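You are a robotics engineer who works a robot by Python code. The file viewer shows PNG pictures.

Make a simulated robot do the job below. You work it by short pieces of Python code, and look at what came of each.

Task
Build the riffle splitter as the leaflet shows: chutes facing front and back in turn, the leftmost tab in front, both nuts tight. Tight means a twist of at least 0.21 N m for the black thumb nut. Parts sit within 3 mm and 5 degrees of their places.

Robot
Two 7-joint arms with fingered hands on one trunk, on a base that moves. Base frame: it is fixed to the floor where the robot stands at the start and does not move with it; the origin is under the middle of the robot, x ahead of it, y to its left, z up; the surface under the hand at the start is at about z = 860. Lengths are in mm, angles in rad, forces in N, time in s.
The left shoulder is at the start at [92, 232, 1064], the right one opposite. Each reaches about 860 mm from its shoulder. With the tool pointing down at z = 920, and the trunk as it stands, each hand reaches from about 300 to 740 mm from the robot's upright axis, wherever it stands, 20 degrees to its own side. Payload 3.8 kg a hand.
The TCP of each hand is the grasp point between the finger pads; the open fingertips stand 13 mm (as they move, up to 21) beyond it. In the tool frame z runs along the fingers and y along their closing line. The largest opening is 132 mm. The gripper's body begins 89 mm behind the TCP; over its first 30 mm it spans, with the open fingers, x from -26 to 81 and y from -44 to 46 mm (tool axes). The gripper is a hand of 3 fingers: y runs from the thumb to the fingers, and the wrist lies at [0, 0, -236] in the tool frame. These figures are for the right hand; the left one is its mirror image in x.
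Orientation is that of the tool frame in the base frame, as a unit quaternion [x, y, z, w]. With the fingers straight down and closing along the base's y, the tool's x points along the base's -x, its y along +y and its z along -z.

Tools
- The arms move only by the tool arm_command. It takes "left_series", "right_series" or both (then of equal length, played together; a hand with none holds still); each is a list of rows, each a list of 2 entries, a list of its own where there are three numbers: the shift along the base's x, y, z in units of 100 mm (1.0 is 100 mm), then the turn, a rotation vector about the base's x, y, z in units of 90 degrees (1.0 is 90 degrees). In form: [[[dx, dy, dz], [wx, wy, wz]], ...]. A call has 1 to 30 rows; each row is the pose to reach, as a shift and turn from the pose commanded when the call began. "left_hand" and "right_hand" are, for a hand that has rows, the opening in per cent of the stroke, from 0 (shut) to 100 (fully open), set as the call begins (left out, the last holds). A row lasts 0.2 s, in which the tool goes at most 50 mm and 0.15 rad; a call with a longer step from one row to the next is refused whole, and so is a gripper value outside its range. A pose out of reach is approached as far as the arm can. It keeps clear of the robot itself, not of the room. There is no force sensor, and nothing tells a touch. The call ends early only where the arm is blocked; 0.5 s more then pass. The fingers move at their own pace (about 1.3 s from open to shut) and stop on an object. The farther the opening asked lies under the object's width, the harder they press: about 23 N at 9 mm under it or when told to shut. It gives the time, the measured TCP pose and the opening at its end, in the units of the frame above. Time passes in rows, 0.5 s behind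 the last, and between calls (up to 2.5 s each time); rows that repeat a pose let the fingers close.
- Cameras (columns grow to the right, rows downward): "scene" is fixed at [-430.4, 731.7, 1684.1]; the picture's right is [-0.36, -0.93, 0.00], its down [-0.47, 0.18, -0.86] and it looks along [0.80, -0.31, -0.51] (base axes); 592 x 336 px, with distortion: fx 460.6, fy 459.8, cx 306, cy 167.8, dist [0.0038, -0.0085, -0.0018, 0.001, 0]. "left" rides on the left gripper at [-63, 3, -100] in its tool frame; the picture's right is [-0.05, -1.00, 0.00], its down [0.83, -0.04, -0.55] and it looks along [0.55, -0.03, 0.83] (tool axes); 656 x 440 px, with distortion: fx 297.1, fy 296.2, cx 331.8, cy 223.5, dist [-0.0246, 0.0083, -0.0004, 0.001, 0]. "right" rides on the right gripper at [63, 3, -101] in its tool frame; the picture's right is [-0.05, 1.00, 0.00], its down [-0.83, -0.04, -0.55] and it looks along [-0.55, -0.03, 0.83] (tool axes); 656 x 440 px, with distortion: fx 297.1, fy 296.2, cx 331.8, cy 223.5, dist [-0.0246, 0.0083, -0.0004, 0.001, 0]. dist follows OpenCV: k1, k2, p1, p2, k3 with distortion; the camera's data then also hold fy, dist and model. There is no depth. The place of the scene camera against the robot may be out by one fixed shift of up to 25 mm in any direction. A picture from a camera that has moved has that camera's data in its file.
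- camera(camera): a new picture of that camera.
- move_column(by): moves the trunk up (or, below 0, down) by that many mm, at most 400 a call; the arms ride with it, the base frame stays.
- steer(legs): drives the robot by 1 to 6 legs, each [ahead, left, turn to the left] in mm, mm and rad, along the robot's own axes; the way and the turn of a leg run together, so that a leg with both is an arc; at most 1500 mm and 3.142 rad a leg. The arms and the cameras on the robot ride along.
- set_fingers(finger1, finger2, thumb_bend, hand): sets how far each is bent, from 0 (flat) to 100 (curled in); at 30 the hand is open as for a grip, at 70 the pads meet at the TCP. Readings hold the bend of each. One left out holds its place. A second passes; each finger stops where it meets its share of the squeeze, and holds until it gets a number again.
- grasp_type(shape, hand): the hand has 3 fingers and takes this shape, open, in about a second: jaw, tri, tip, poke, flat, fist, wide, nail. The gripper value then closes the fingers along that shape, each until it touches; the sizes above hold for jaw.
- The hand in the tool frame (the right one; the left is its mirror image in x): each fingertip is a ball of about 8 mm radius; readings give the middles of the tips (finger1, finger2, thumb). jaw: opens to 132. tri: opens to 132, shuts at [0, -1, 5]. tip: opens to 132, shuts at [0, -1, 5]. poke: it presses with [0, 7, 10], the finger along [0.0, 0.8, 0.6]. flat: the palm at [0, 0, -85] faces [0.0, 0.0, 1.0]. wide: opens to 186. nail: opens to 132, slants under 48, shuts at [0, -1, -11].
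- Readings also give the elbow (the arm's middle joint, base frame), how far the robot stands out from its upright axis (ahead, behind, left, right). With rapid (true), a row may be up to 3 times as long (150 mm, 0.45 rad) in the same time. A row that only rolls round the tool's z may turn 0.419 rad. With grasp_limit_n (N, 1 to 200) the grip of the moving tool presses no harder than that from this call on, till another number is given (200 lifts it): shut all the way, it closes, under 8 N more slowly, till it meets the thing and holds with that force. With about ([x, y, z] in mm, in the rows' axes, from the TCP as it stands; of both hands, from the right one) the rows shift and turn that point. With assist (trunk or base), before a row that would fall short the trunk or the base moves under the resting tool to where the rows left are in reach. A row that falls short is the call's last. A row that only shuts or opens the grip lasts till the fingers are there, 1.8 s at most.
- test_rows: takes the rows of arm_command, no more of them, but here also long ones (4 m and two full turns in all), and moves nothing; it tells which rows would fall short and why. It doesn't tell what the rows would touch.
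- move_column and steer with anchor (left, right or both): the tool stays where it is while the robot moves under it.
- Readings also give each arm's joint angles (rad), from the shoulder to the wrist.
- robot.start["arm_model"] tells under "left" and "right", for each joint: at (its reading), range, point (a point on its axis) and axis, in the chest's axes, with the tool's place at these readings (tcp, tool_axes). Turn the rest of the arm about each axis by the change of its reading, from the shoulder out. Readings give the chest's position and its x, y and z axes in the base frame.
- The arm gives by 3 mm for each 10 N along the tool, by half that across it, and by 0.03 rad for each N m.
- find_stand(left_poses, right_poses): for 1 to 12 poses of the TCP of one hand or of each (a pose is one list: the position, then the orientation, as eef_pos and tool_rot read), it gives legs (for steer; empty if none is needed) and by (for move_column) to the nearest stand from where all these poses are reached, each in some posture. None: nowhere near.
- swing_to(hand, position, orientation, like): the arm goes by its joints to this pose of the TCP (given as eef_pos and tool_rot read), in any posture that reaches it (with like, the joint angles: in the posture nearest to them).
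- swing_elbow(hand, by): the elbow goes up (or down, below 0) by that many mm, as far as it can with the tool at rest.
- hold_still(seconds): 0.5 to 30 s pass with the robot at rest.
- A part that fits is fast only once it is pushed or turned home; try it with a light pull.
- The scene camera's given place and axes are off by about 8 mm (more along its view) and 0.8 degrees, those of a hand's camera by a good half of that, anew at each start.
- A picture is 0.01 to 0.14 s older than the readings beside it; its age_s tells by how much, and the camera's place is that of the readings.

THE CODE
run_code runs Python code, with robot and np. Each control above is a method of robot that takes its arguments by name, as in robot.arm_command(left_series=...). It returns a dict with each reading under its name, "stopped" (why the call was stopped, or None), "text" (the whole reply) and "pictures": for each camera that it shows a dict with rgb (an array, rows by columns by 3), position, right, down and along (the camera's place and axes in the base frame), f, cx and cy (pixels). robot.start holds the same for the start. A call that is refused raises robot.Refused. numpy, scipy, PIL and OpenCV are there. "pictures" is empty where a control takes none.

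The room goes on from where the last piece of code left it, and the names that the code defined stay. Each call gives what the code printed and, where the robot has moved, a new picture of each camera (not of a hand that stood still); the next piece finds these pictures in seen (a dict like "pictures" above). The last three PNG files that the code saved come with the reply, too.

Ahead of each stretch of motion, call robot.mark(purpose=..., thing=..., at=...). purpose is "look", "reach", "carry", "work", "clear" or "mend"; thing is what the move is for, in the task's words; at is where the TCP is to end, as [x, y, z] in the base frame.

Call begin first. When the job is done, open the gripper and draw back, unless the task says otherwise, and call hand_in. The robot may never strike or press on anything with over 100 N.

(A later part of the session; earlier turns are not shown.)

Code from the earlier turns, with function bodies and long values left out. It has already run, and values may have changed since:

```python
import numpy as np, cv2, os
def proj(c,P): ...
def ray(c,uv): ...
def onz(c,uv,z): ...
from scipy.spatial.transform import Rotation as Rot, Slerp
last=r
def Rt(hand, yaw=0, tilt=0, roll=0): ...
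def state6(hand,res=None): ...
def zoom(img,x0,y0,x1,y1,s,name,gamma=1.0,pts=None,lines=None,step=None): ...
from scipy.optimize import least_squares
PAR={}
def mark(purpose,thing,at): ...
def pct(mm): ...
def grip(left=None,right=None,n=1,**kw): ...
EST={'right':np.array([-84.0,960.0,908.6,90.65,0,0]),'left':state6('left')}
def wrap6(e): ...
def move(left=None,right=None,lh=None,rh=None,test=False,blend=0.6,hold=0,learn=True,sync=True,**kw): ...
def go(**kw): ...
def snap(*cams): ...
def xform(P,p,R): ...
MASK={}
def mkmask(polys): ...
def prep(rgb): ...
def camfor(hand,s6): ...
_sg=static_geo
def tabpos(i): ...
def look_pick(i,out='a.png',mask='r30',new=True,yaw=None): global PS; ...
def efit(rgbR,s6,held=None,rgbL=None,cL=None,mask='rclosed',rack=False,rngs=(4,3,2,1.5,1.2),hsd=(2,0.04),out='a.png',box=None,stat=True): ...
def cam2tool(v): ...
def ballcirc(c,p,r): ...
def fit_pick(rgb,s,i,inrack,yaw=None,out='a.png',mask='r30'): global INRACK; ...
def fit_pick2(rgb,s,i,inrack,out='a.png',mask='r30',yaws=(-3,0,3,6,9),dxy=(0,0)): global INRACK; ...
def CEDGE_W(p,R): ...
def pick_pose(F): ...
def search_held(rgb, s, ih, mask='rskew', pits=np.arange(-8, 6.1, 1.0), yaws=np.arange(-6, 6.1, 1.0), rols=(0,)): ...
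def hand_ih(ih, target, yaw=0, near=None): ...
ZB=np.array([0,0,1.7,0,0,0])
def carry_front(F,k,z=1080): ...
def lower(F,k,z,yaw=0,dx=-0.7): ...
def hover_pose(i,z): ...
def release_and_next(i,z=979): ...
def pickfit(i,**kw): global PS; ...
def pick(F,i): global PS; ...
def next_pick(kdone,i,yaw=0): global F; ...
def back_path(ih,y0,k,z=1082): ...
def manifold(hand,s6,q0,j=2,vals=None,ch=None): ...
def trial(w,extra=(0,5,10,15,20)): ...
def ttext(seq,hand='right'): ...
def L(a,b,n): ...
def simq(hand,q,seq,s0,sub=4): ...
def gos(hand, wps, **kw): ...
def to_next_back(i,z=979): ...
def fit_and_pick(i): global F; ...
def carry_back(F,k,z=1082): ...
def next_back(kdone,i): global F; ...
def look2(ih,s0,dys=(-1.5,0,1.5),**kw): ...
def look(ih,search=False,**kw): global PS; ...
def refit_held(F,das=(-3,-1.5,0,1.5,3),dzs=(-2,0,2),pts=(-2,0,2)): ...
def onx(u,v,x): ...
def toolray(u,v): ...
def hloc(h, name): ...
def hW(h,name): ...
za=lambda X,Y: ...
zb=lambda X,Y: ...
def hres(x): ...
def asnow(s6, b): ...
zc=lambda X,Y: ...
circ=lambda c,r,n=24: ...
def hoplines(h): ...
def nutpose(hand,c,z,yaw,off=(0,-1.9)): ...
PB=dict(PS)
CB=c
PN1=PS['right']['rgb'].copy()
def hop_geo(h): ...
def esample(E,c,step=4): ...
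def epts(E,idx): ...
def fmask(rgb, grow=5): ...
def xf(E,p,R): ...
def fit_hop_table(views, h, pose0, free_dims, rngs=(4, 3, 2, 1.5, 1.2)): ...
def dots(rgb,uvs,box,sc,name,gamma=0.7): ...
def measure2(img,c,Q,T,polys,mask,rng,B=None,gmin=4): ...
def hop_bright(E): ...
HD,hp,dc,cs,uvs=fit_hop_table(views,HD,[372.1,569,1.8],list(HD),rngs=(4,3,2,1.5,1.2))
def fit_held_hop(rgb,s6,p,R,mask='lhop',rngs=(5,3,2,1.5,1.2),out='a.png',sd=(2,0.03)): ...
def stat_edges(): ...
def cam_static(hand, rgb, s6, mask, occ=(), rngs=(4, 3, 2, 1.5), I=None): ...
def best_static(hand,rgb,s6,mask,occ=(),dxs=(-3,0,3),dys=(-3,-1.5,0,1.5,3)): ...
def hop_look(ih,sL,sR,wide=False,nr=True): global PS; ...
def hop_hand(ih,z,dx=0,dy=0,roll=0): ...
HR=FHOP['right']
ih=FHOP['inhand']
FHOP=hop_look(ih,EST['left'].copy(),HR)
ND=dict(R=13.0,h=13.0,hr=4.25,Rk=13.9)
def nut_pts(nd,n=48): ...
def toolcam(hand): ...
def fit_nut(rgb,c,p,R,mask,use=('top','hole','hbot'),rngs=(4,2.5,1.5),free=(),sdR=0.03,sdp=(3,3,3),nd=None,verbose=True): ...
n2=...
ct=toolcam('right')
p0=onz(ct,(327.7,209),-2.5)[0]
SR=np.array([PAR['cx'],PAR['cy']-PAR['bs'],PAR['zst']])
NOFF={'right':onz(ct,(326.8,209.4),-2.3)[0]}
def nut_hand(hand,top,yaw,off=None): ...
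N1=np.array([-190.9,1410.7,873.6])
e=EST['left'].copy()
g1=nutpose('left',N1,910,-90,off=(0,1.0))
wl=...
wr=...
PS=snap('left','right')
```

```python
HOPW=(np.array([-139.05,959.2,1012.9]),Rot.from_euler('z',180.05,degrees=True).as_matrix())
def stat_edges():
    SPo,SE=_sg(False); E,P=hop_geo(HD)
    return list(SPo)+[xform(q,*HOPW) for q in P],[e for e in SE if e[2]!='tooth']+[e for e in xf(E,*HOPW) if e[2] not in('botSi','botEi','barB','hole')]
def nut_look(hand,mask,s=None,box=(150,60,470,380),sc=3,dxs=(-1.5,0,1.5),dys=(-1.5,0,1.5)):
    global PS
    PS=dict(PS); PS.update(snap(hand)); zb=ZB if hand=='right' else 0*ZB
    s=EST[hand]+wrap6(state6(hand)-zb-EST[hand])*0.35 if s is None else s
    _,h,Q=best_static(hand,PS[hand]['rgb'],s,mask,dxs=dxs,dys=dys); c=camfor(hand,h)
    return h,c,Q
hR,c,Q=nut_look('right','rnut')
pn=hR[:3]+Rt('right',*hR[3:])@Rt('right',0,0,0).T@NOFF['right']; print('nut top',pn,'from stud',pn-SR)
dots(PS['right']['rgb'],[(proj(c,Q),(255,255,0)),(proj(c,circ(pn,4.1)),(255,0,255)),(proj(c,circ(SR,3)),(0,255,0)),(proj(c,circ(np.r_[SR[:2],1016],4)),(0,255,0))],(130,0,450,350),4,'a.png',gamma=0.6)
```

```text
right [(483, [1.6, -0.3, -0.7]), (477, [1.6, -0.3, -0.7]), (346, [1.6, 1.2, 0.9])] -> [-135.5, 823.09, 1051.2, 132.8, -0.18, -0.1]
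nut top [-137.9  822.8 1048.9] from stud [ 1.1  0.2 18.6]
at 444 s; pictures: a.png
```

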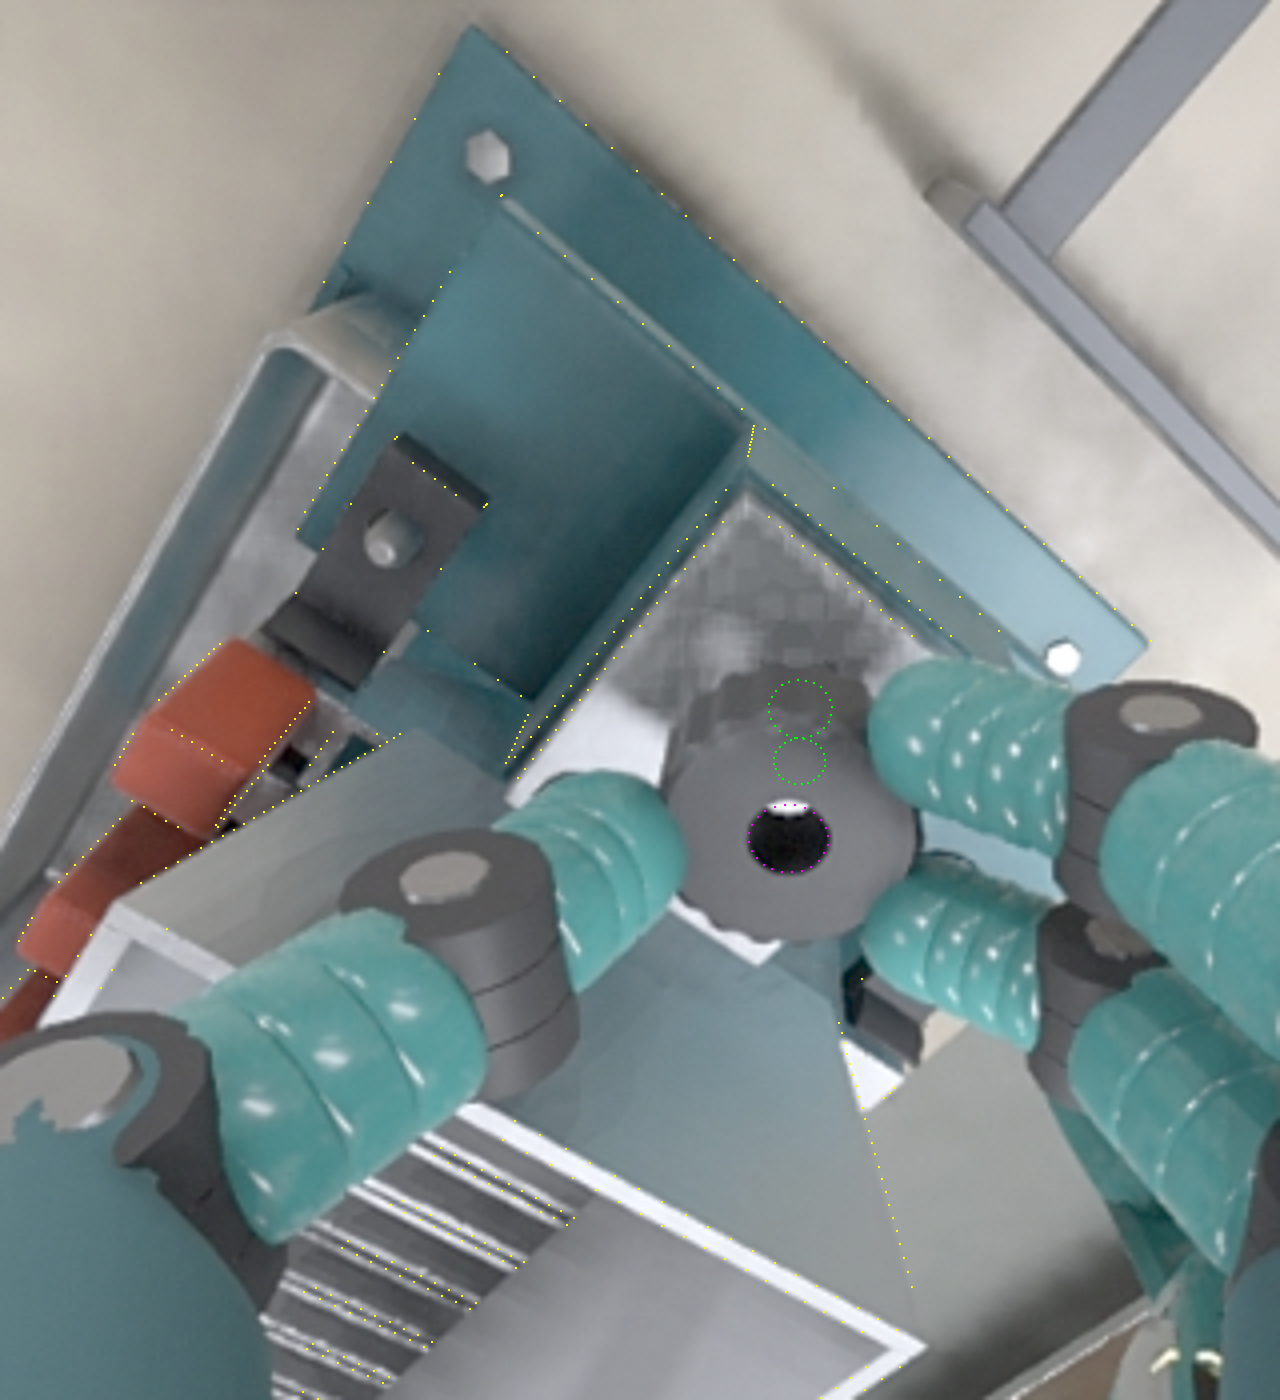

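```python
DEL={'right':np.array([-2.0,-0.3,0]),'left':np.zeros(3)}
Rz=lambda a:Rot.from_euler('z',a,degrees=True).as_matrix()
def true_hand(hand,h): g=np.array(h,float); g[:3]-=Rz(h[3])@DEL[hand]; return g
def cam_hand(hand,h): g=np.array(h,float); g[:3]+=Rz(h[3])@DEL[hand]; return g
def nh(hand,top,yaw): return nut_hand(hand,top,yaw,NOFF[hand]+DEL[hand])
def nut_state(hand,S,mask='rnut',fm='rfing',name='a.png'):
    zb=ZB if hand=='right' else 0*ZB
    s=cam_hand(hand,EST[hand]); s[2]+=0.5*(state6(hand)[2]-zb[2]-s[2])
    h,c,Q=nut_look(hand,mask,s)
    p0=h[:3]+Rz(h[3])@NOFF[hand]
    p,R,uvs,_=fit_nut(PS[hand]['rgb'],c,p0,np.eye(3),fm,use=('top','hole'),sdp=(3,3,0.05),sdR=0.002,verbose=False)
    # the same ray, cut with the stud's axis
    d=p-c['position']; t=np.dot(S[:2]-c['position'][:2],d[:2])/np.dot(d[:2],d[:2]); q=c['position']+d*t
    print('nut top from stud top',np.round(p-S,2),'| if on the axis: height %.2f, side %.2f'%(q[2]-S[2],np.linalg.norm(q[:2]-S[:2])),'| tips',last[hand+'_fingertips'])
    dots(PS[hand]['rgb'],[(proj(c,Q),(255,255,0))]+[(u,(255,0,255)) for u in uvs],(200,120,460,320),5,name,gamma=0.55)
    return h,c,p
EST['right']=true_hand('right',hR)
go(right=[(nh('right',SR+[0,0,16],133),1.2),(nh('right',SR+[0,0,10.5],133),1.5)],learn=False)
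hR,c,pn=nut_state('right',SR)
```

```text
right 8 rows est [-138.2  824.2 1043.1  133.     0.     0. ] reading off [-2.1 -0.7  3.3  0.2 -0.1  0.1] open 20.7 t 445.3
right [(483, [-0.6, -0.2, -0.2]), (483, [-0.6, -0.2, -0.2]), (369, [-1.0, -0.2, -0.2])] -> [-137.23, 822.74, 1043.75, 133.33, -0.21, -0.09]
nut top from stud top [-0.5 -0.1 11.1] | if on the axis: height 11.55, side 0.49 | tips [[12.6, 17.6, 4.9], [-11.3, 17.3, 3.8], [-0.2, -17.8, 2.5]]
at 445 s; pictures: scene, right, a.png
```

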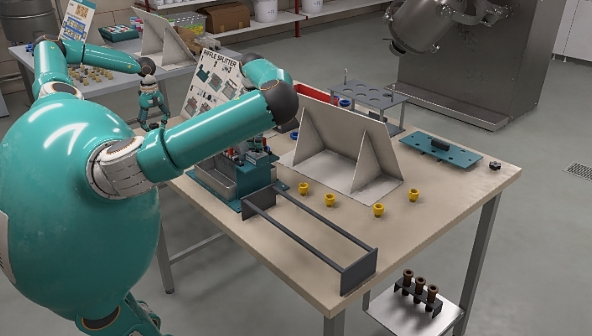

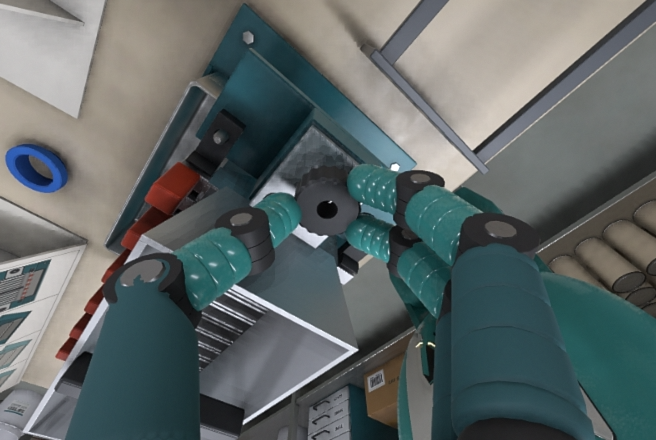

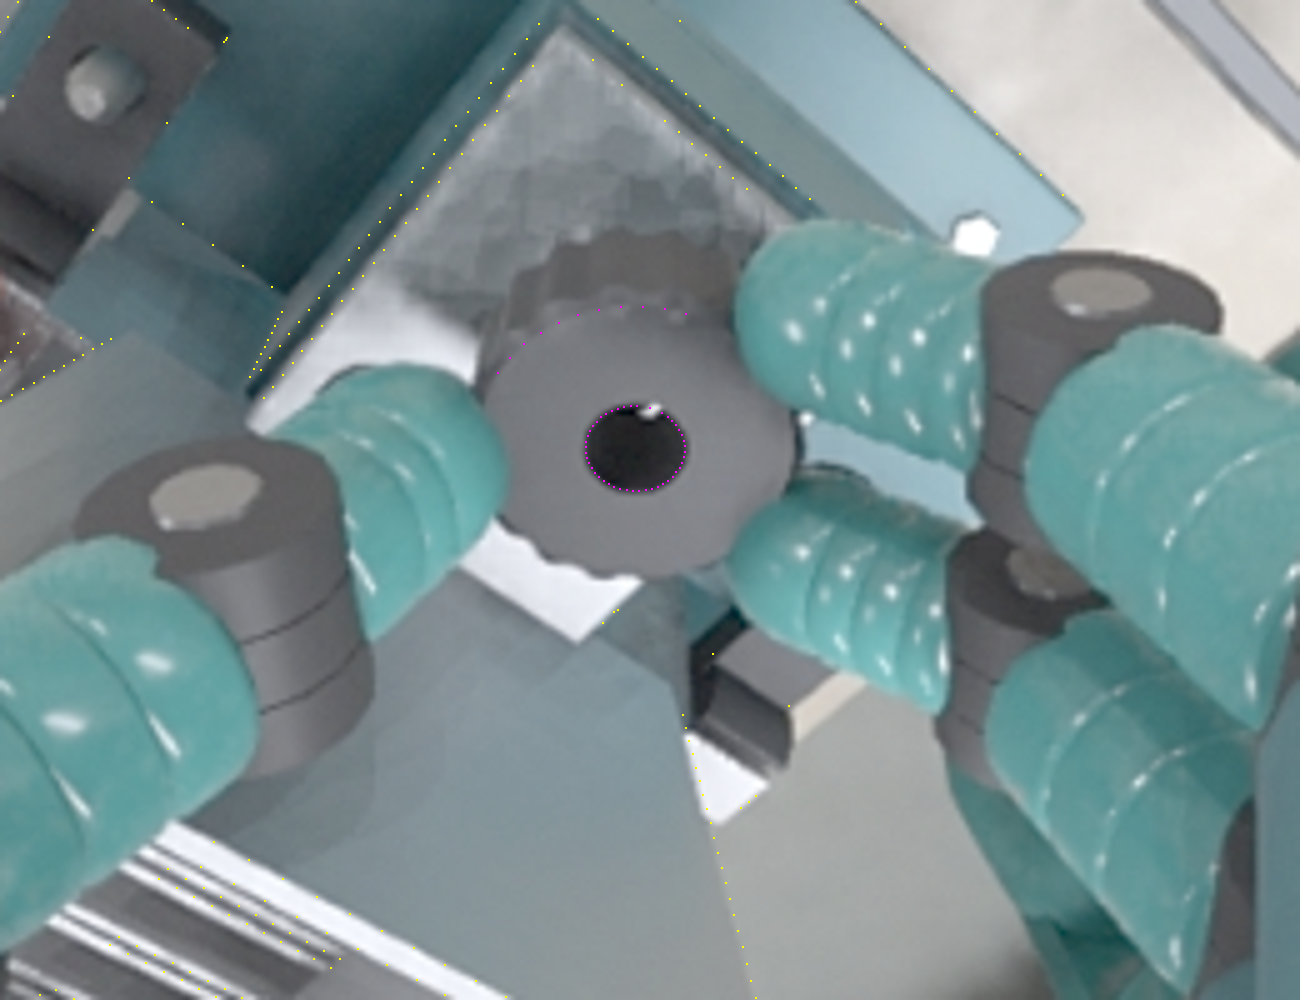

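```python
EST['right'][:2]=(EST['right'][:2]+true_hand('right',hR)[:2])/2
mark('work','right thumb nut',nh('right',SR+[0,0,8],65))
go(right=[(nh('right',SR+[0,0,8.0],125),1.0,3)],learn=False)
hR,c,pn=nut_state('right',SR)
```

```text
right 4 rows est [-138.   824.  1040.6  125.     0.     0. ] reading off [-0.7 -0.7  2.9 -0.1 -0.1  0.1] open 20.7 t 446.5
right [(413, [-0.2, 0.1, -0.2]), (413, [-0.2, 0.0, -0.2]), (409, [-0.1, 0.0, -0.2])] -> [-136.78, 822.62, 1040.99, 124.94, -0.15, -0.13]
nut top from stud top [-0.2  0.1  8.4] | if on the axis: height 8.64, side 0.10 | tips [[12.6, 17.6, 4.9], [-11.3, 17.3, 3.8], [-0.2, -17.8, 2.5]]
at 446 s; pictures: scene, right, a.png
```

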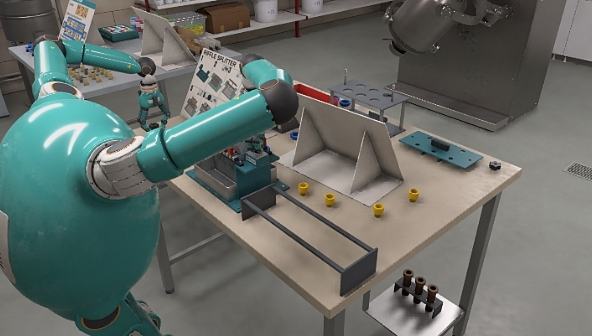

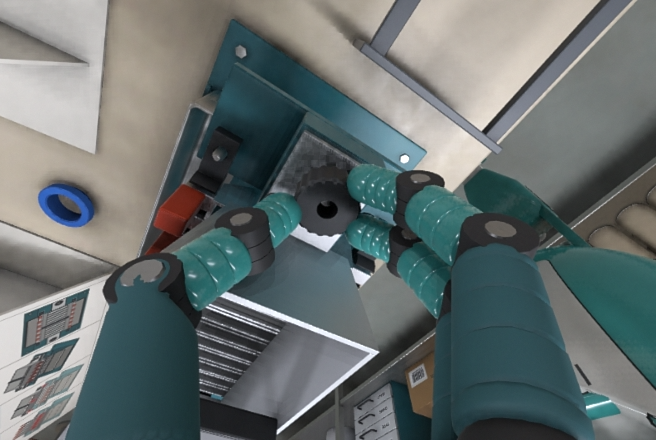

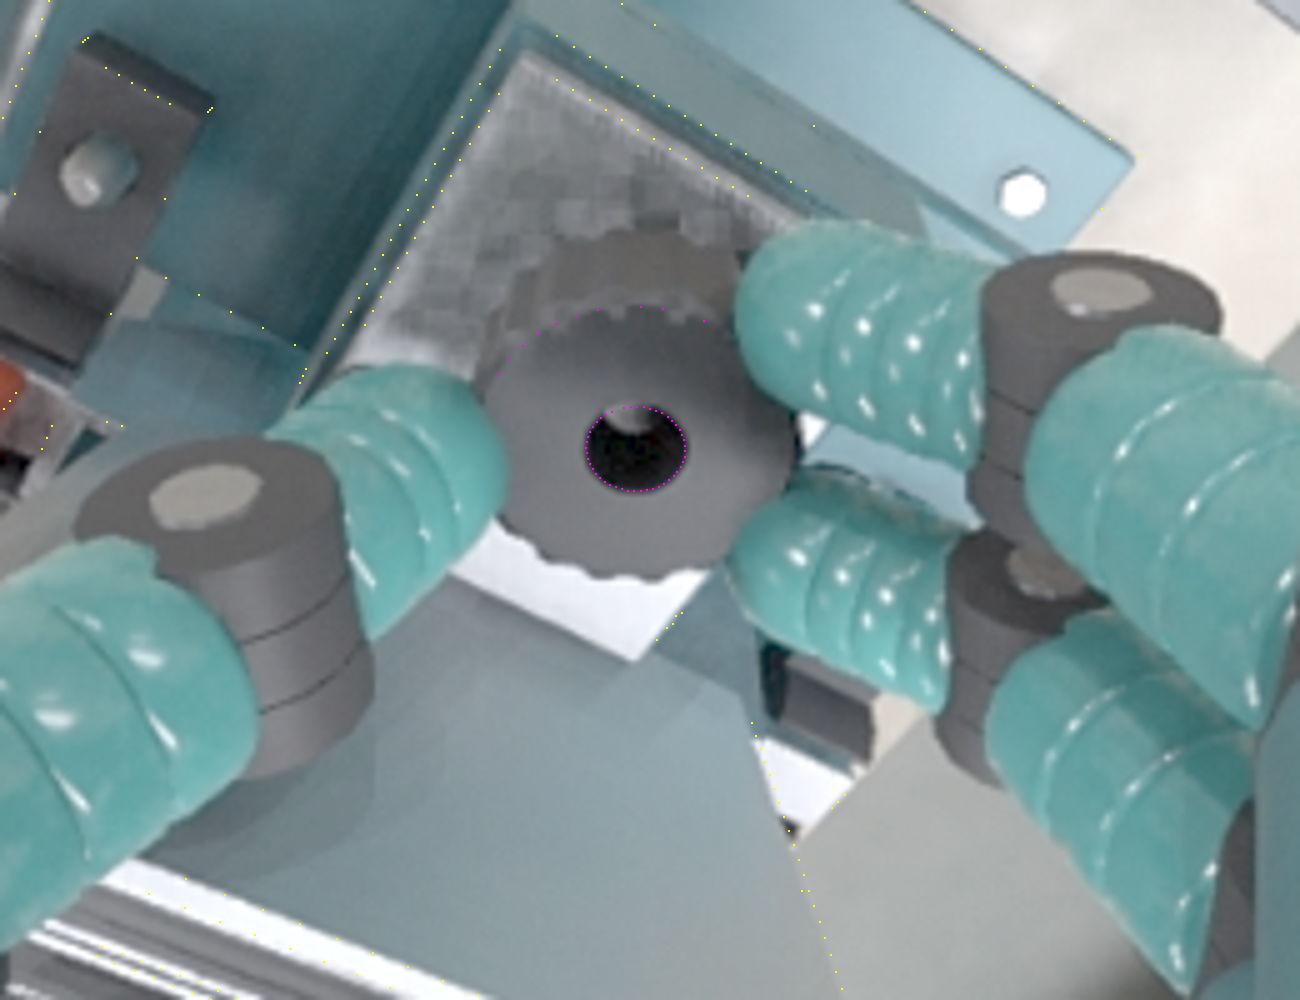

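```python
go(right=[(nh('right',SR+[0,0,4.5],122),1.2,3)],learn=False)
hR,c,pn=nut_state('right',SR)
```

```text
right 5 rows est [-137.9  824.  1037.1  122.     0.     0. ] reading off [-0.5  1.   2.8 -0.1 -0.2 -0.1] open 20.7 t 447.6
right [(422, [-0.4, 0.2, 0.3]), (421, [-0.3, 0.2, 0.3]), (416, [-0.3, 0.2, 0.3])] -> [-136.99, 822.67, 1037.96, 122.03, -0.05, -0.1]
nut top from stud top [-0.4  0.4  5.3] | if on the axis: height 6.17, side 0.19 | tips [[12.6, 17.6, 4.9], [-11.3, 17.3, 3.8], [-0.2, -17.8, 2.5]]
at 448 s; pictures: scene, right, a.png
```

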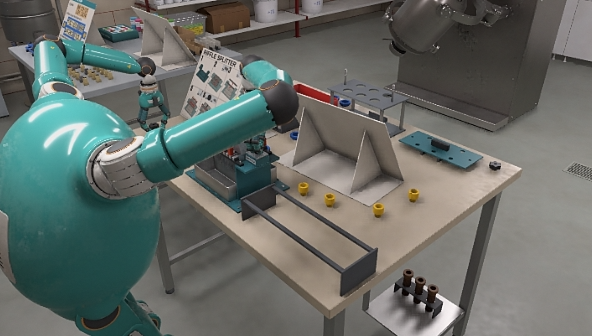

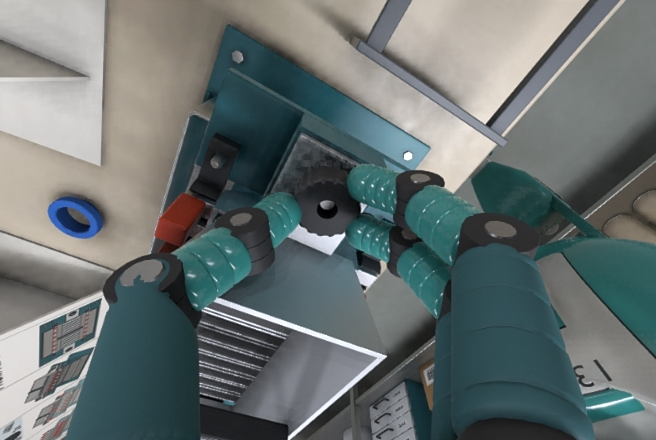

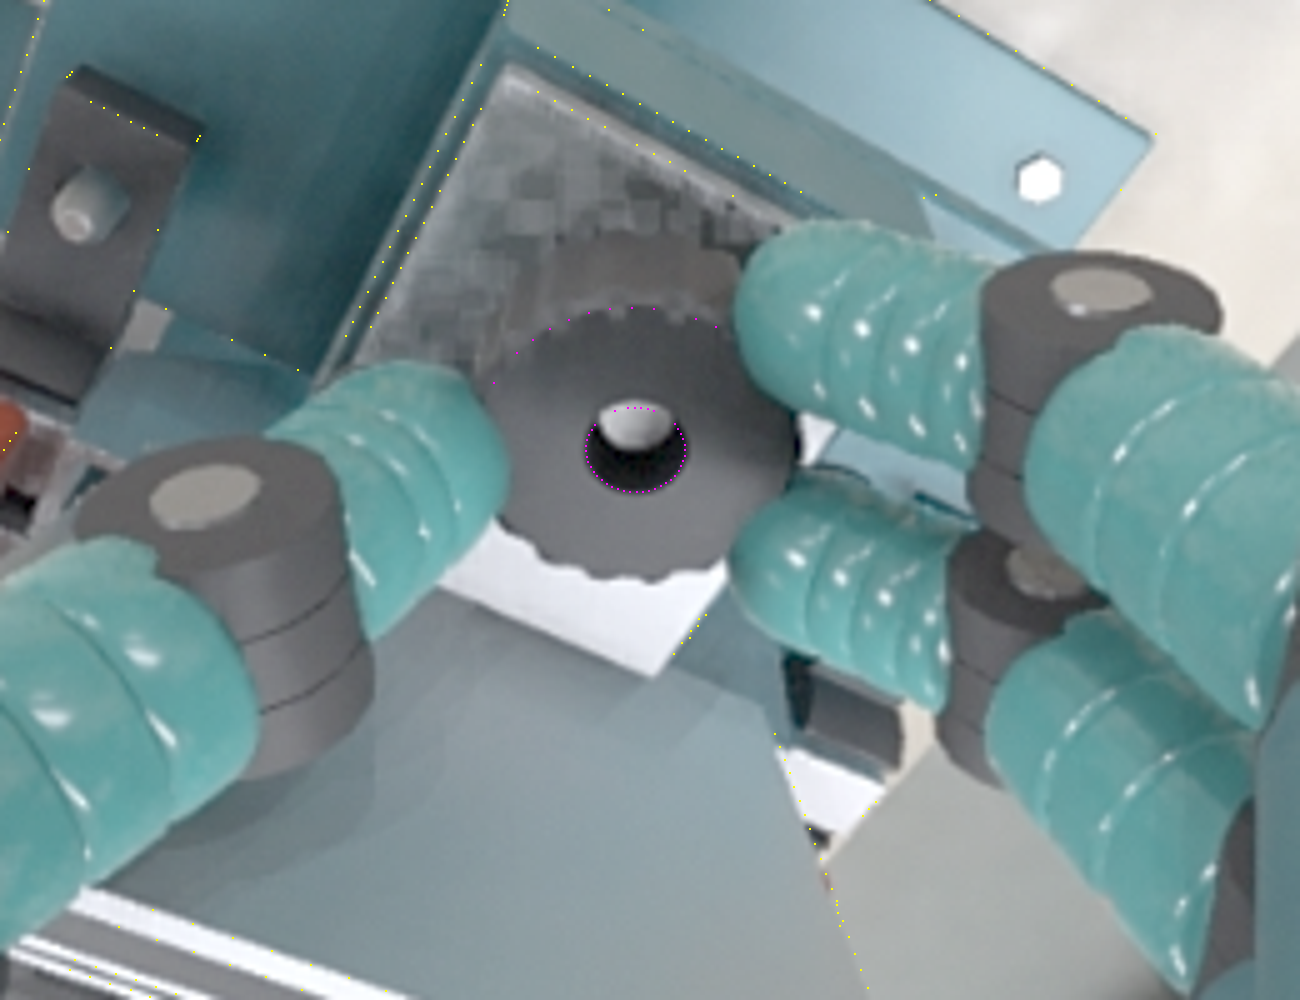

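```python
go(right=[(nh('right',SR+[0,0,1.5],121),1.2,3)],learn=False)
hR,c,pn=nut_state('right',SR)
```

```text
right 4 rows est [-137.9  824.  1034.1  121.     0.     0. ] reading off [-1.1 -0.5  4.9  0.2 -0.2 -0.1] open 20.7 t 448.4
right [(427, [-0.4, 0.6, 0.5]), (426, [-0.5, 0.6, 0.5]), (350, [-1.1, -1.4, -0.3])] -> [-137.08, 822.96, 1036.24, 121.2, -0.08, -0.15]
nut top from stud top [-0.7  1.   3.6] | if on the axis: height 5.64, side 0.16 | tips [[12.6, 17.6, 4.9], [-12.4, 16.0, 5.2], [-0.2, -17.8, 2.5]]
at 448 s; pictures: scene, a.png
```

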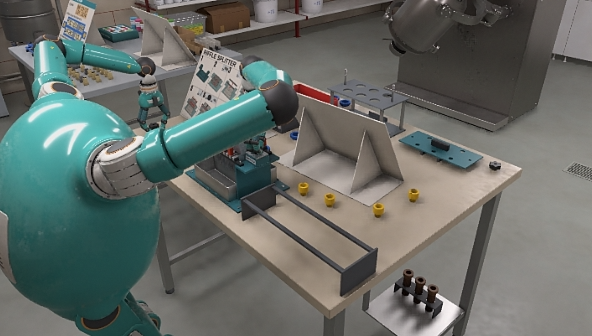

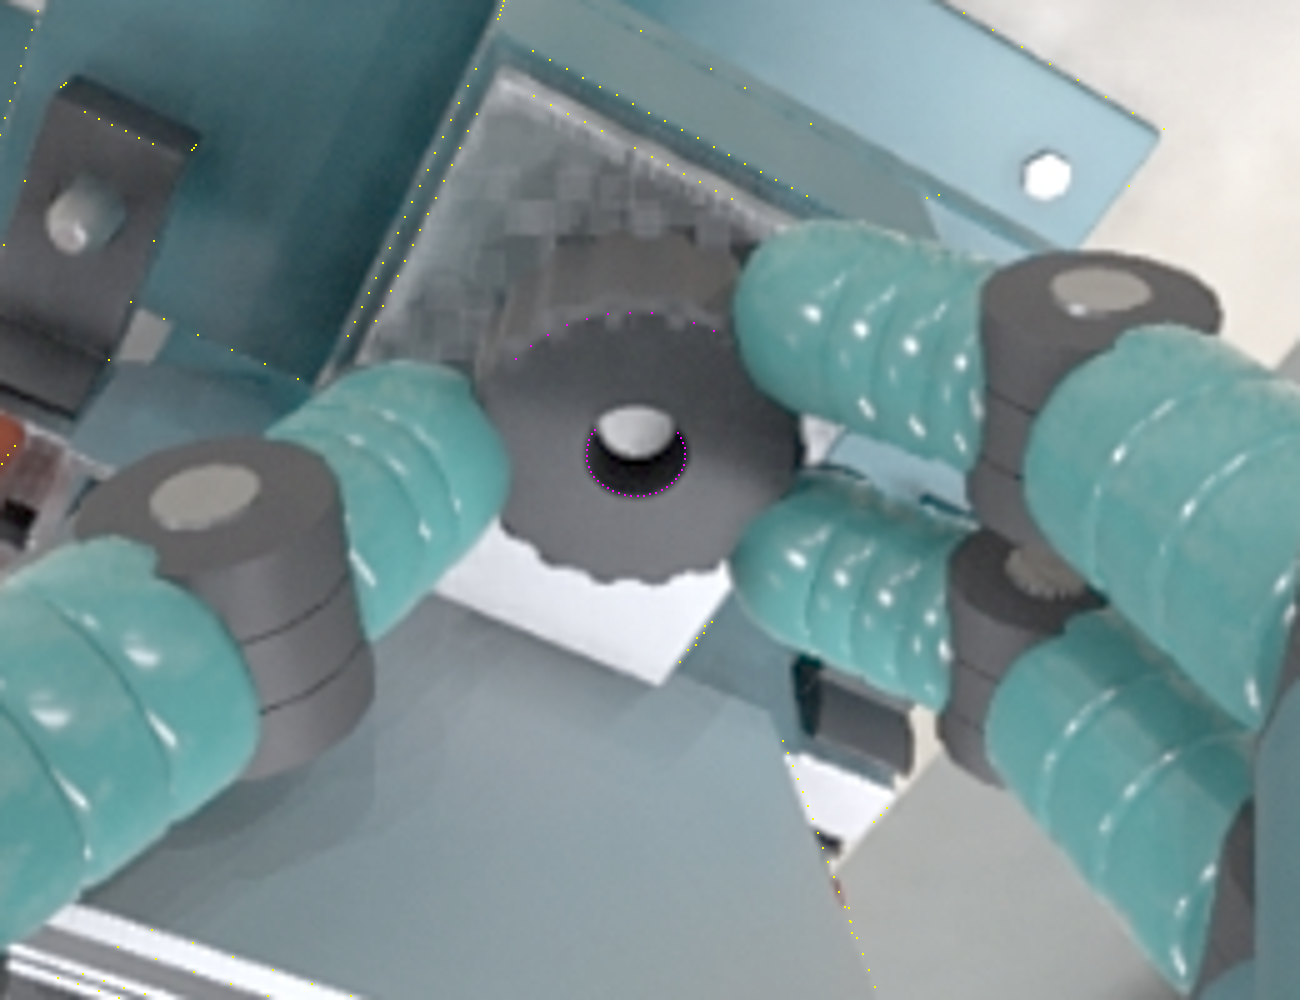

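```python
def depth_in_hole(rgb,c,S,z0):
    # the nut's height over the stud's tip, from the hole's far rim and the far rim of the stud's flat tip
    I=prep(rgb); a=np.linspace(0,2*np.pi,72,endpoint=False); u=np.c_[np.cos(a),np.sin(a),0*a]; t=np.c_[-np.sin(a),np.cos(a),0*a]
    v=c['position']-S; v=np.r_[v[:2],0]/np.linalg.norm(v[:2]); f=u@v; out=[]
    for r,z,sel,B in ((ND['hr'],z0,f<-0.1,u),(2.95,0,f<-0.35,-u)):
        x=np.zeros(2); p=S+[0,0,z]
        for rng in (3,2,1.2):
            ok,uv,nr,w=measure2(I,c,p+np.r_[x,0]+r*u,t,None,MASK['none'],rng,B,gmin=3); ok&=sel
            x=least_squares(lambda x:((proj(c,p+np.r_[x,0]+r*u[ok])-uv[ok])*nr[ok]).sum(1),x,loss='soft_l1',f_scale=0.3).x
        out.append((p+np.r_[x,0],proj(c,p+np.r_[x,0]+r*u[ok])))
    S2=out[1][0]; d=out[0][0]-c['position']; tt=np.dot(S2[:2]-c['position'][:2],d[:2])/np.dot(d[:2],d[:2]); q=c['position']+d*tt
    print('stud tip off',np.round(S2-S,2),'nut top over stud tip %.2f'%(q[2]-S2[2]),'side %.2f'%np.linalg.norm(q[:2]-S2[:2]))
    return q[2]-S2[2],S2,[o[1] for o in out]
z1,S2,_=depth_in_hole(PS['right']['rgb'],c,SR,4.5); PT0=PS['right']['rgb'].copy()
wps=[(nh('right',SR+[0,0,2.2-0.4*(121-y)/55],y),5,8) for y in (107,93,79,66)]
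go(right=wps,learn=False)
hR,c,pn=nut_state('right',SR); z1,S2,_=depth_in_hole(PS['right']['rgb'],c,SR,4.2)
```

```text
stud tip off [-0.3  0.5  0. ] nut top over stud tip 4.68 side 0.05
right 9 rows est [-137.3  822.5 1034.4   66.     0.     0. ] reading off [-1.   0.1  4.7  0.2 -0.2  0.3] open 21.1 t 450.5
right [(410, [0.0, 0.3, 0.0]), (409, [0.1, 0.3, 0.0]), (407, [-0.1, 0.4, 0.2])] -> [-137.78, 820.88, 1035.95, 66.74, 0.05, 0.37]
nut top from stud top [0.2 0.9 3.3] | if on the axis: height 4.88, side 0.22 | tips [[12.6, 17.6, 4.9], [-12.4, 16.0, 5.2], [-0.2, -17.8, 2.5]]
stud tip off [-0.2  0.1  0. ] nut top over stud tip 4.97 side 0.05
at 450 s; pictures: scene, right, a.png
```

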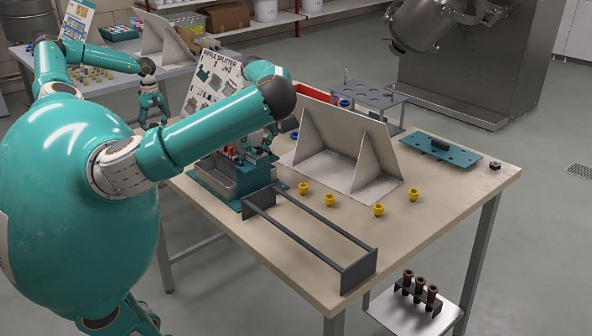

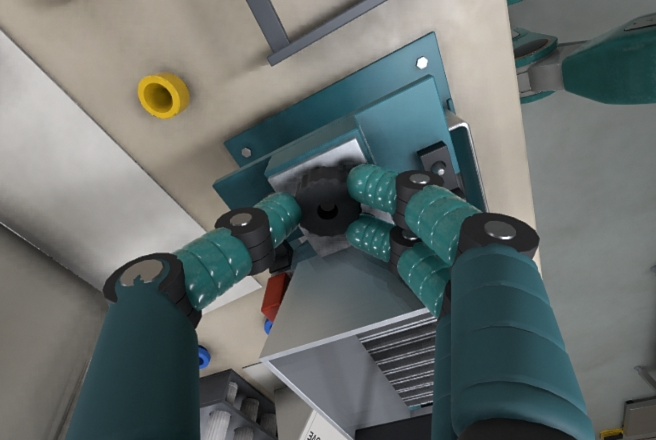

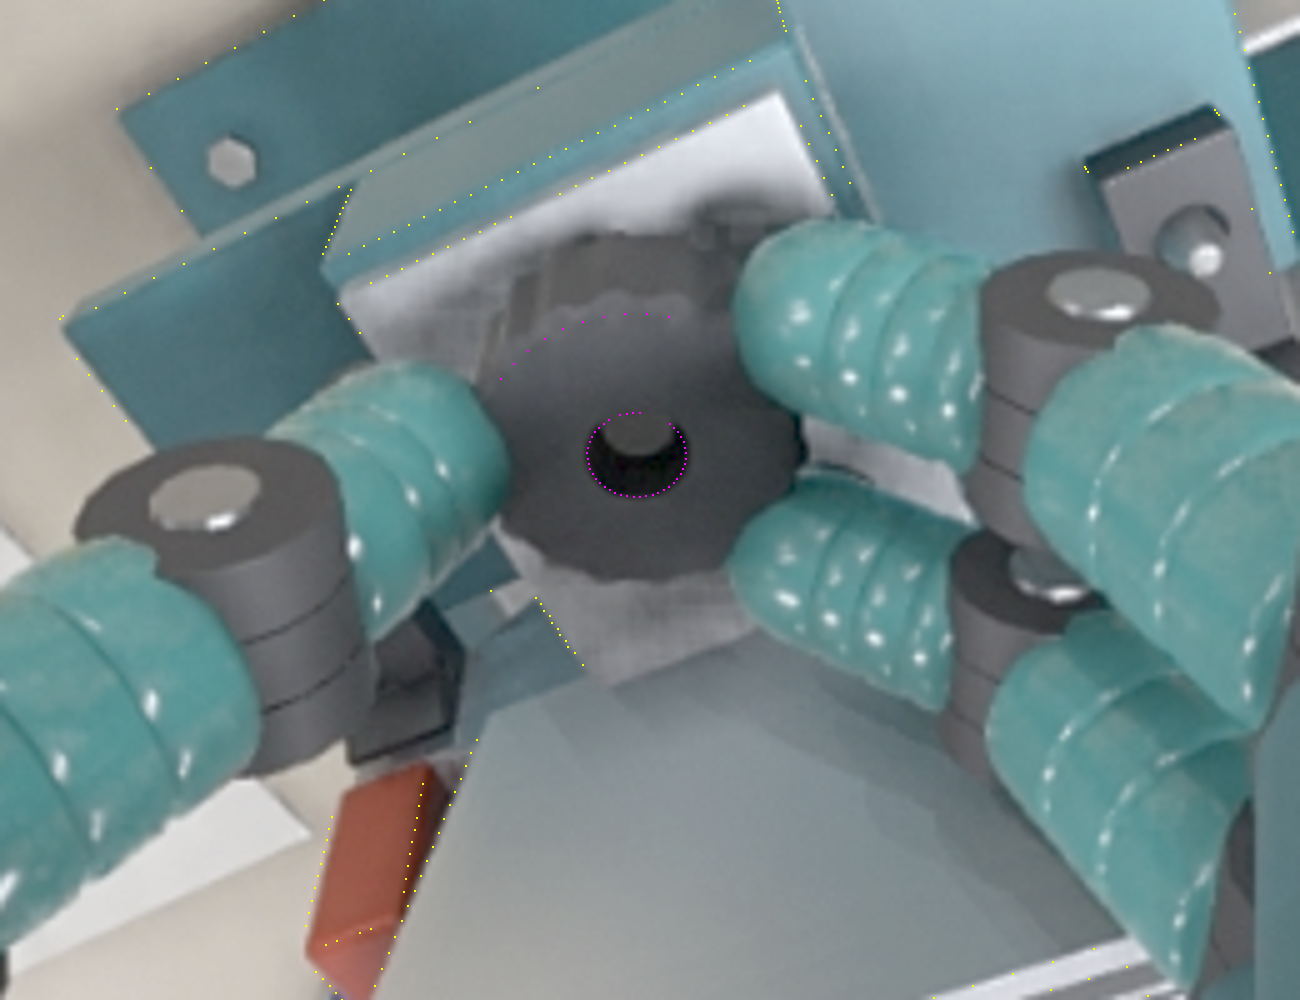

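```python
cl0=toolcam('left'); RL0=Rt('left',0,0,0)
def onxL(u,v,x):
    o=RL0.T@cl0['position']; d=RL0.T@ray(cl0,(u,v))[0]; return o+d*(x-o[0])/d[0]
print('open left hand: thumb k1',onxL(545,223.5,-8.5),'k2',onxL(570,288,-10),'| finger k1',onxL(104,176,-20.5),'k2',onxL(63,236,-22))
print('thumb tip',[onxL(520,215,x) for x in (-2,0,2)])
print(last['right_fingertips'],last['right_bend'],last['right_joint angles'])
```

```text
open left hand: thumb k1 [ -8.5 -72.4 -14.2] k2 [-10.  -58.2 -46.4] | finger k1 [-20.5  68.4 -18.5] k2 [-22.   56.9 -49.3]
thumb tip [array([ -2. , -75. ,   1.8]), array([  0. , -77.7,   5.2]), array([  2. , -80.4,   8.6])]
[[12.6, 17.6, 4.9], [-12.4, 16.0, 5.2], [-0.2, -17.8, 2.5]] [64.0, 65.0, 64.0] [2.035, 0.977, -1.574, 1.777, -1.204, 1.422, 1.581]
at 450 s; pictures: none, as the robot has not moved
```

```python
EST['right']=true_hand('right',hR); EST['right'][2]-=1.5; EST['right'][3:]=[66.3,0,0.1]
e=EST['right'].copy()
mark('work','right thumb nut: spin it down with the thumb',np.r_[SR[0]+24-62,SR[1],1030.3])
g=nh('right',SR+[0,0,2.5],90)
move(right=[(e+[0,0,0.5,0,0,0],0.3),(g,5,8)],rh=pct(31),learn=False,grasp_limit_n=200)
go(right=[(EST['right']+[-1,0,0,0,0,0],0.7),([SR[0]+26-62,SR[1],1030.3,90,0,0],7)],rh=pct(108),learn=False)
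MASK['r108']=mkmask([[(15,440),(35,280),(60,250),(85,205),(120,192),(160,190),(175,215),(165,260),(150,300),(185,440)],[(465,440),(490,300),(475,255),(470,175),(500,160),(590,160),(620,220),(645,440)]])
s=cam_hand('right',EST['right']); hR,c,Q=nut_look('right','r108',s); print(last['right_fingertips'])
z1,S2,uv2=depth_in_hole(PS['right']['rgb'],c,SR,4.7)
dots(PS['right']['rgb'],[(proj(c,Q),(255,255,0))]+[(u,(255,0,255)) for u in uv2],(80,110,340,310),5,'a.png',gamma=0.55)
```

```text
right 6 rows est [-137.4  823.2 1035.1   90.     0.     0. ] reading off [-1.  -0.9  3.  -0.3 -0.   0. ] open 31.9 t 452.6
right 8 rows est [-175.   822.6 1030.3   90.     0.     0. ] reading off [-1.6 -0.9  3.3 -0.4 -0.1  0. ] open 106.7 t 455.6
right [(579, [1.1, -0.6, -0.2]), (577, [1.1, -0.6, -0.2]), (558, [1.1, -0.7, -0.1])] -> [-173.6, 820.02, 1030.14, 90.05, -0.07, 0.07]
[[12.1, 62.1, 4.8], [-11.4, 62.2, 4.8], [-0.4, -63.3, 4.4]]
stud tip off [ 0.1 -0.1  0. ] nut top over stud tip 4.86 side 0.01
at 456 s; pictures: scene, right, a.png
```

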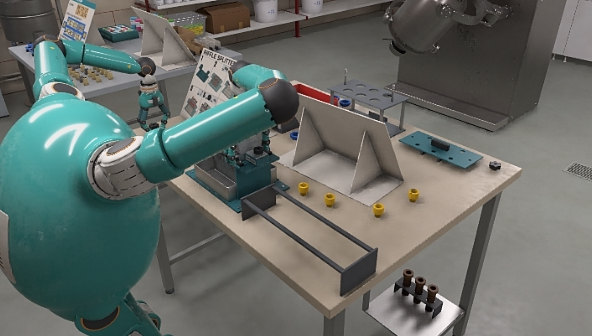

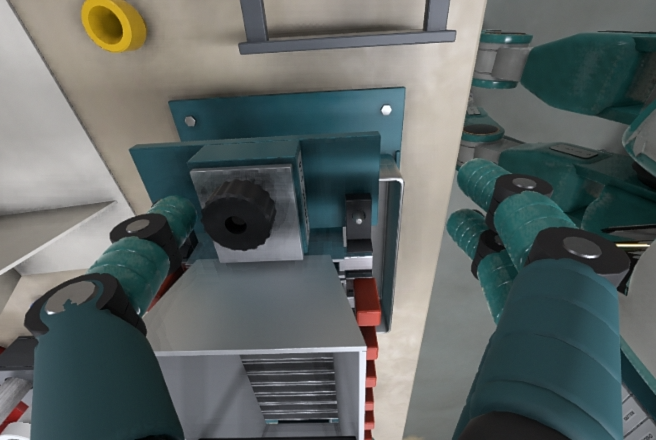

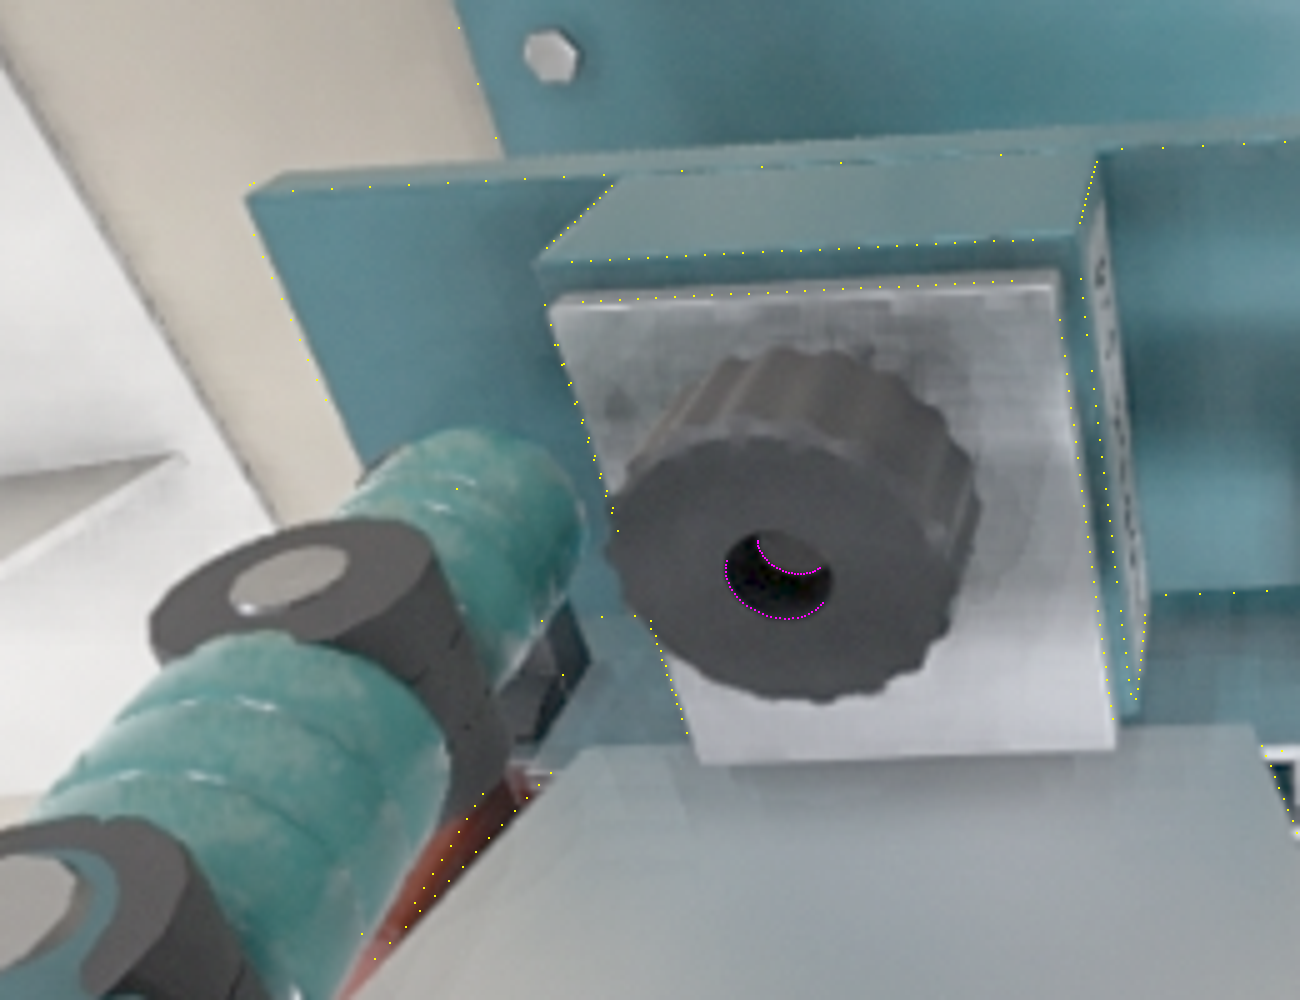

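```python
def fit_ball(rgb,c,p0,arc,r0=8.0,rngs=(5,3,1.5)):
    # a fingertip from its outline; arc: range of picture angles (deg, 0 right, 90 down); the height is kept
    I=prep(rgb); x=np.r_[p0[:2],r0]; ang=np.radians(np.linspace(*arc,30))
    def pts(x):
        p=np.r_[x[:2],p0[2]]; d=p-c['position']; D=np.linalg.norm(d); d/=D; e1=c['right']-d*np.dot(c['right'],d); e1/=np.linalg.norm(e1); e2=np.cross(d,e1)
        u=np.outer(np.cos(ang),e1)+np.outer(np.sin(ang),e2); t=-np.outer(np.sin(ang),e1)+np.outer(np.cos(ang),e2)
        return p-d*x[2]**2/D+u*x[2]*np.sqrt(1-(x[2]/D)**2),t
    for rng in rngs:
        Q,T=pts(x); ok,uv,nr,w=measure2(I,c,Q,T,None,MASK['none'],rng,gmin=3)
        x=least_squares(lambda x:np.r_[((proj(c,pts(x)[0][ok])-uv[ok])*nr[ok]).sum(1),(x[2]-r0)/0.3],x,loss='soft_l1',f_scale=0.4).x
    return np.r_[x[:2],p0[2]],x[2],proj(c,pts(x)[0])
ht=true_hand('right',hR); tip=ht[:3]+Rt('right',*ht[3:])@last['right_fingertips'][2]; print('thumb by readings',tip-SR)
pb,rb,uvb=fit_ball(PS['right']['rgb'],c,tip,(-110,30)); print('thumb by picture',pb-SR,rb)
for i,arc in ((0,(150,290)),(1,(130,260))):
    t_=ht[:3]+Rt('right',*ht[3:])@last['right_fingertips'][i]; q,r_,u_=fit_ball(PS['right']['rgb'],c,t_,arc); print('finger',i+1,q-t_,r_)
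dots(PS['right']['rgb'],[(uvb,(255,0,255)),(proj(c,circ(SR+[0,0,4.86],13)),(255,255,0)),(proj(c,circ(SR+[0,0,4.86-13],13.5)),(0,255,0))],(140,160,300,270),8,'a.png',gamma=0.55)
print(EST['right'],ht)
```

```text
thumb by readings [28.4 -0.1 -4.7]
thumb by picture [28.7 -0.5 -4.7] 8.117817273737561
finger 1 [0.4 0.6 0. ] 7.44201663194744
finger 2 [0.3 0.9 0. ] 7.7118053513614155
[-175.   822.6 1030.3   90.     0.     0. ] [-173.9  822.  1030.1   90.1   -0.1    0.1]
at 456 s; pictures: a.png
```

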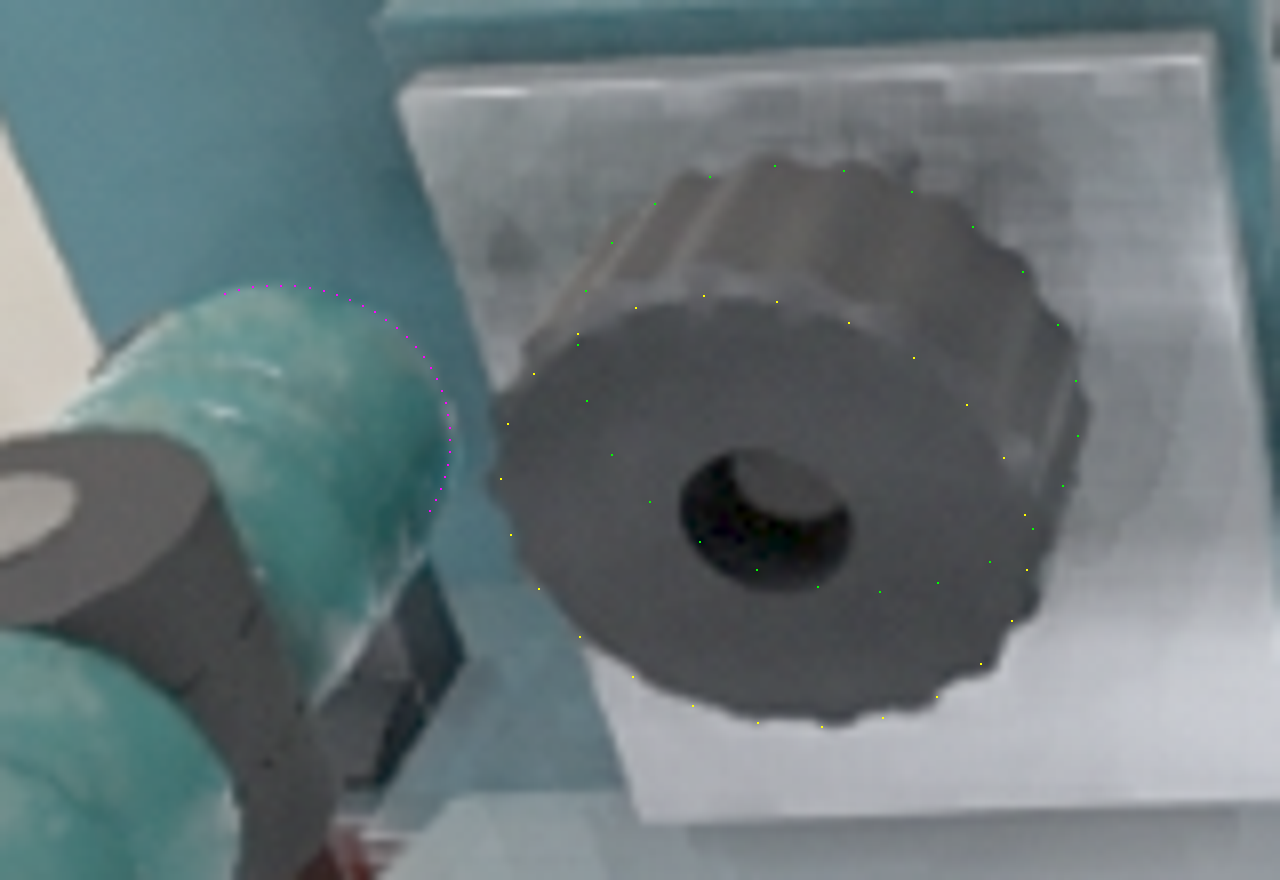

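```python
def orbit(hand,S,off,phi0,phi1,r,z,r_from=None,r_to=None,step=15):
    # off: thumb tip minus TCP (W); the tip circles the stud clockwise, the hand keeps its bearing
    n=int(round(abs(phi1-phi0)/step)); W_=[]; prev=EST[hand][:3].copy(); ori=EST[hand][3:].copy(); ori[1:]=0
    for i in range(1,n+1):
        ph=np.radians(phi0+(phi1-phi0)*i/n); rr=r
        if r_from is not None and i<3: rr=r+(r_from-r)*{1:0.45,2:0.12}[i]
        if r_to is not None and i>n-2: rr=r+(r_to-r)*(1.0 if i==n else 0.35)
        p=np.array([S[0]+rr*np.cos(ph),S[1]+rr*np.sin(ph),z])-off
        W_.append((np.r_[p,ori],np.linalg.norm(p-prev)*1.0001,90)); prev=p
    return move(**{hand:W_},blend=0,learn=False)
EST['right']=np.r_[ht[:3],90,0,0]; OFFT=(pb+tip)/2-ht[:3]; print(OFFT)
orbit('right',SR,OFFT,0,-360,19.3,1026.6,r_from=28.6)
s=cam_hand('right',EST['right']); hR,c,Q=nut_look('right','r108',s); print(last['right_fingertips'])
z1,S2,uv2=depth_in_hole(PS['right']['rgb'],c,SR,3.0)
ht=true_hand('right',hR); tip=ht[:3]+Rt('right',*ht[3:])@last['right_fingertips'][2]; print('thumb by readings',tip-SR)
dots(PS['right']['rgb'],[(proj(c,Q),(255,255,0))]+[(u,(255,0,255)) for u in uv2],(80,110,340,310),5,'a.png',gamma=0.55)
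```

```text
[63.4  0.3 -4.5]
right 24 rows est [-183.1  822.4 1031.1   90.     0.     0. ] reading off [ 0.5  1.   3.3 -0.3  0.1 -0. ] open 109.5 t 460.9
right [(575, [0.5, 0.3, 0.7]), (573, [0.5, 0.3, 0.7]), (567, [0.4, 0.4, 0.7])] -> [-182.32, 820.69, 1031.81, 90.1, -0.05, 0.06]
[[12.1, 62.1, 4.8], [-11.4, 62.2, 4.8], [-0.3, -65.0, 3.6]]
stud tip off [-0.2 -0.1  0. ] nut top over stud tip 4.40 side 0.09
thumb by readings [21.4  0.5 -2.2]
at 461 s; pictures: scene, right, a.png
```

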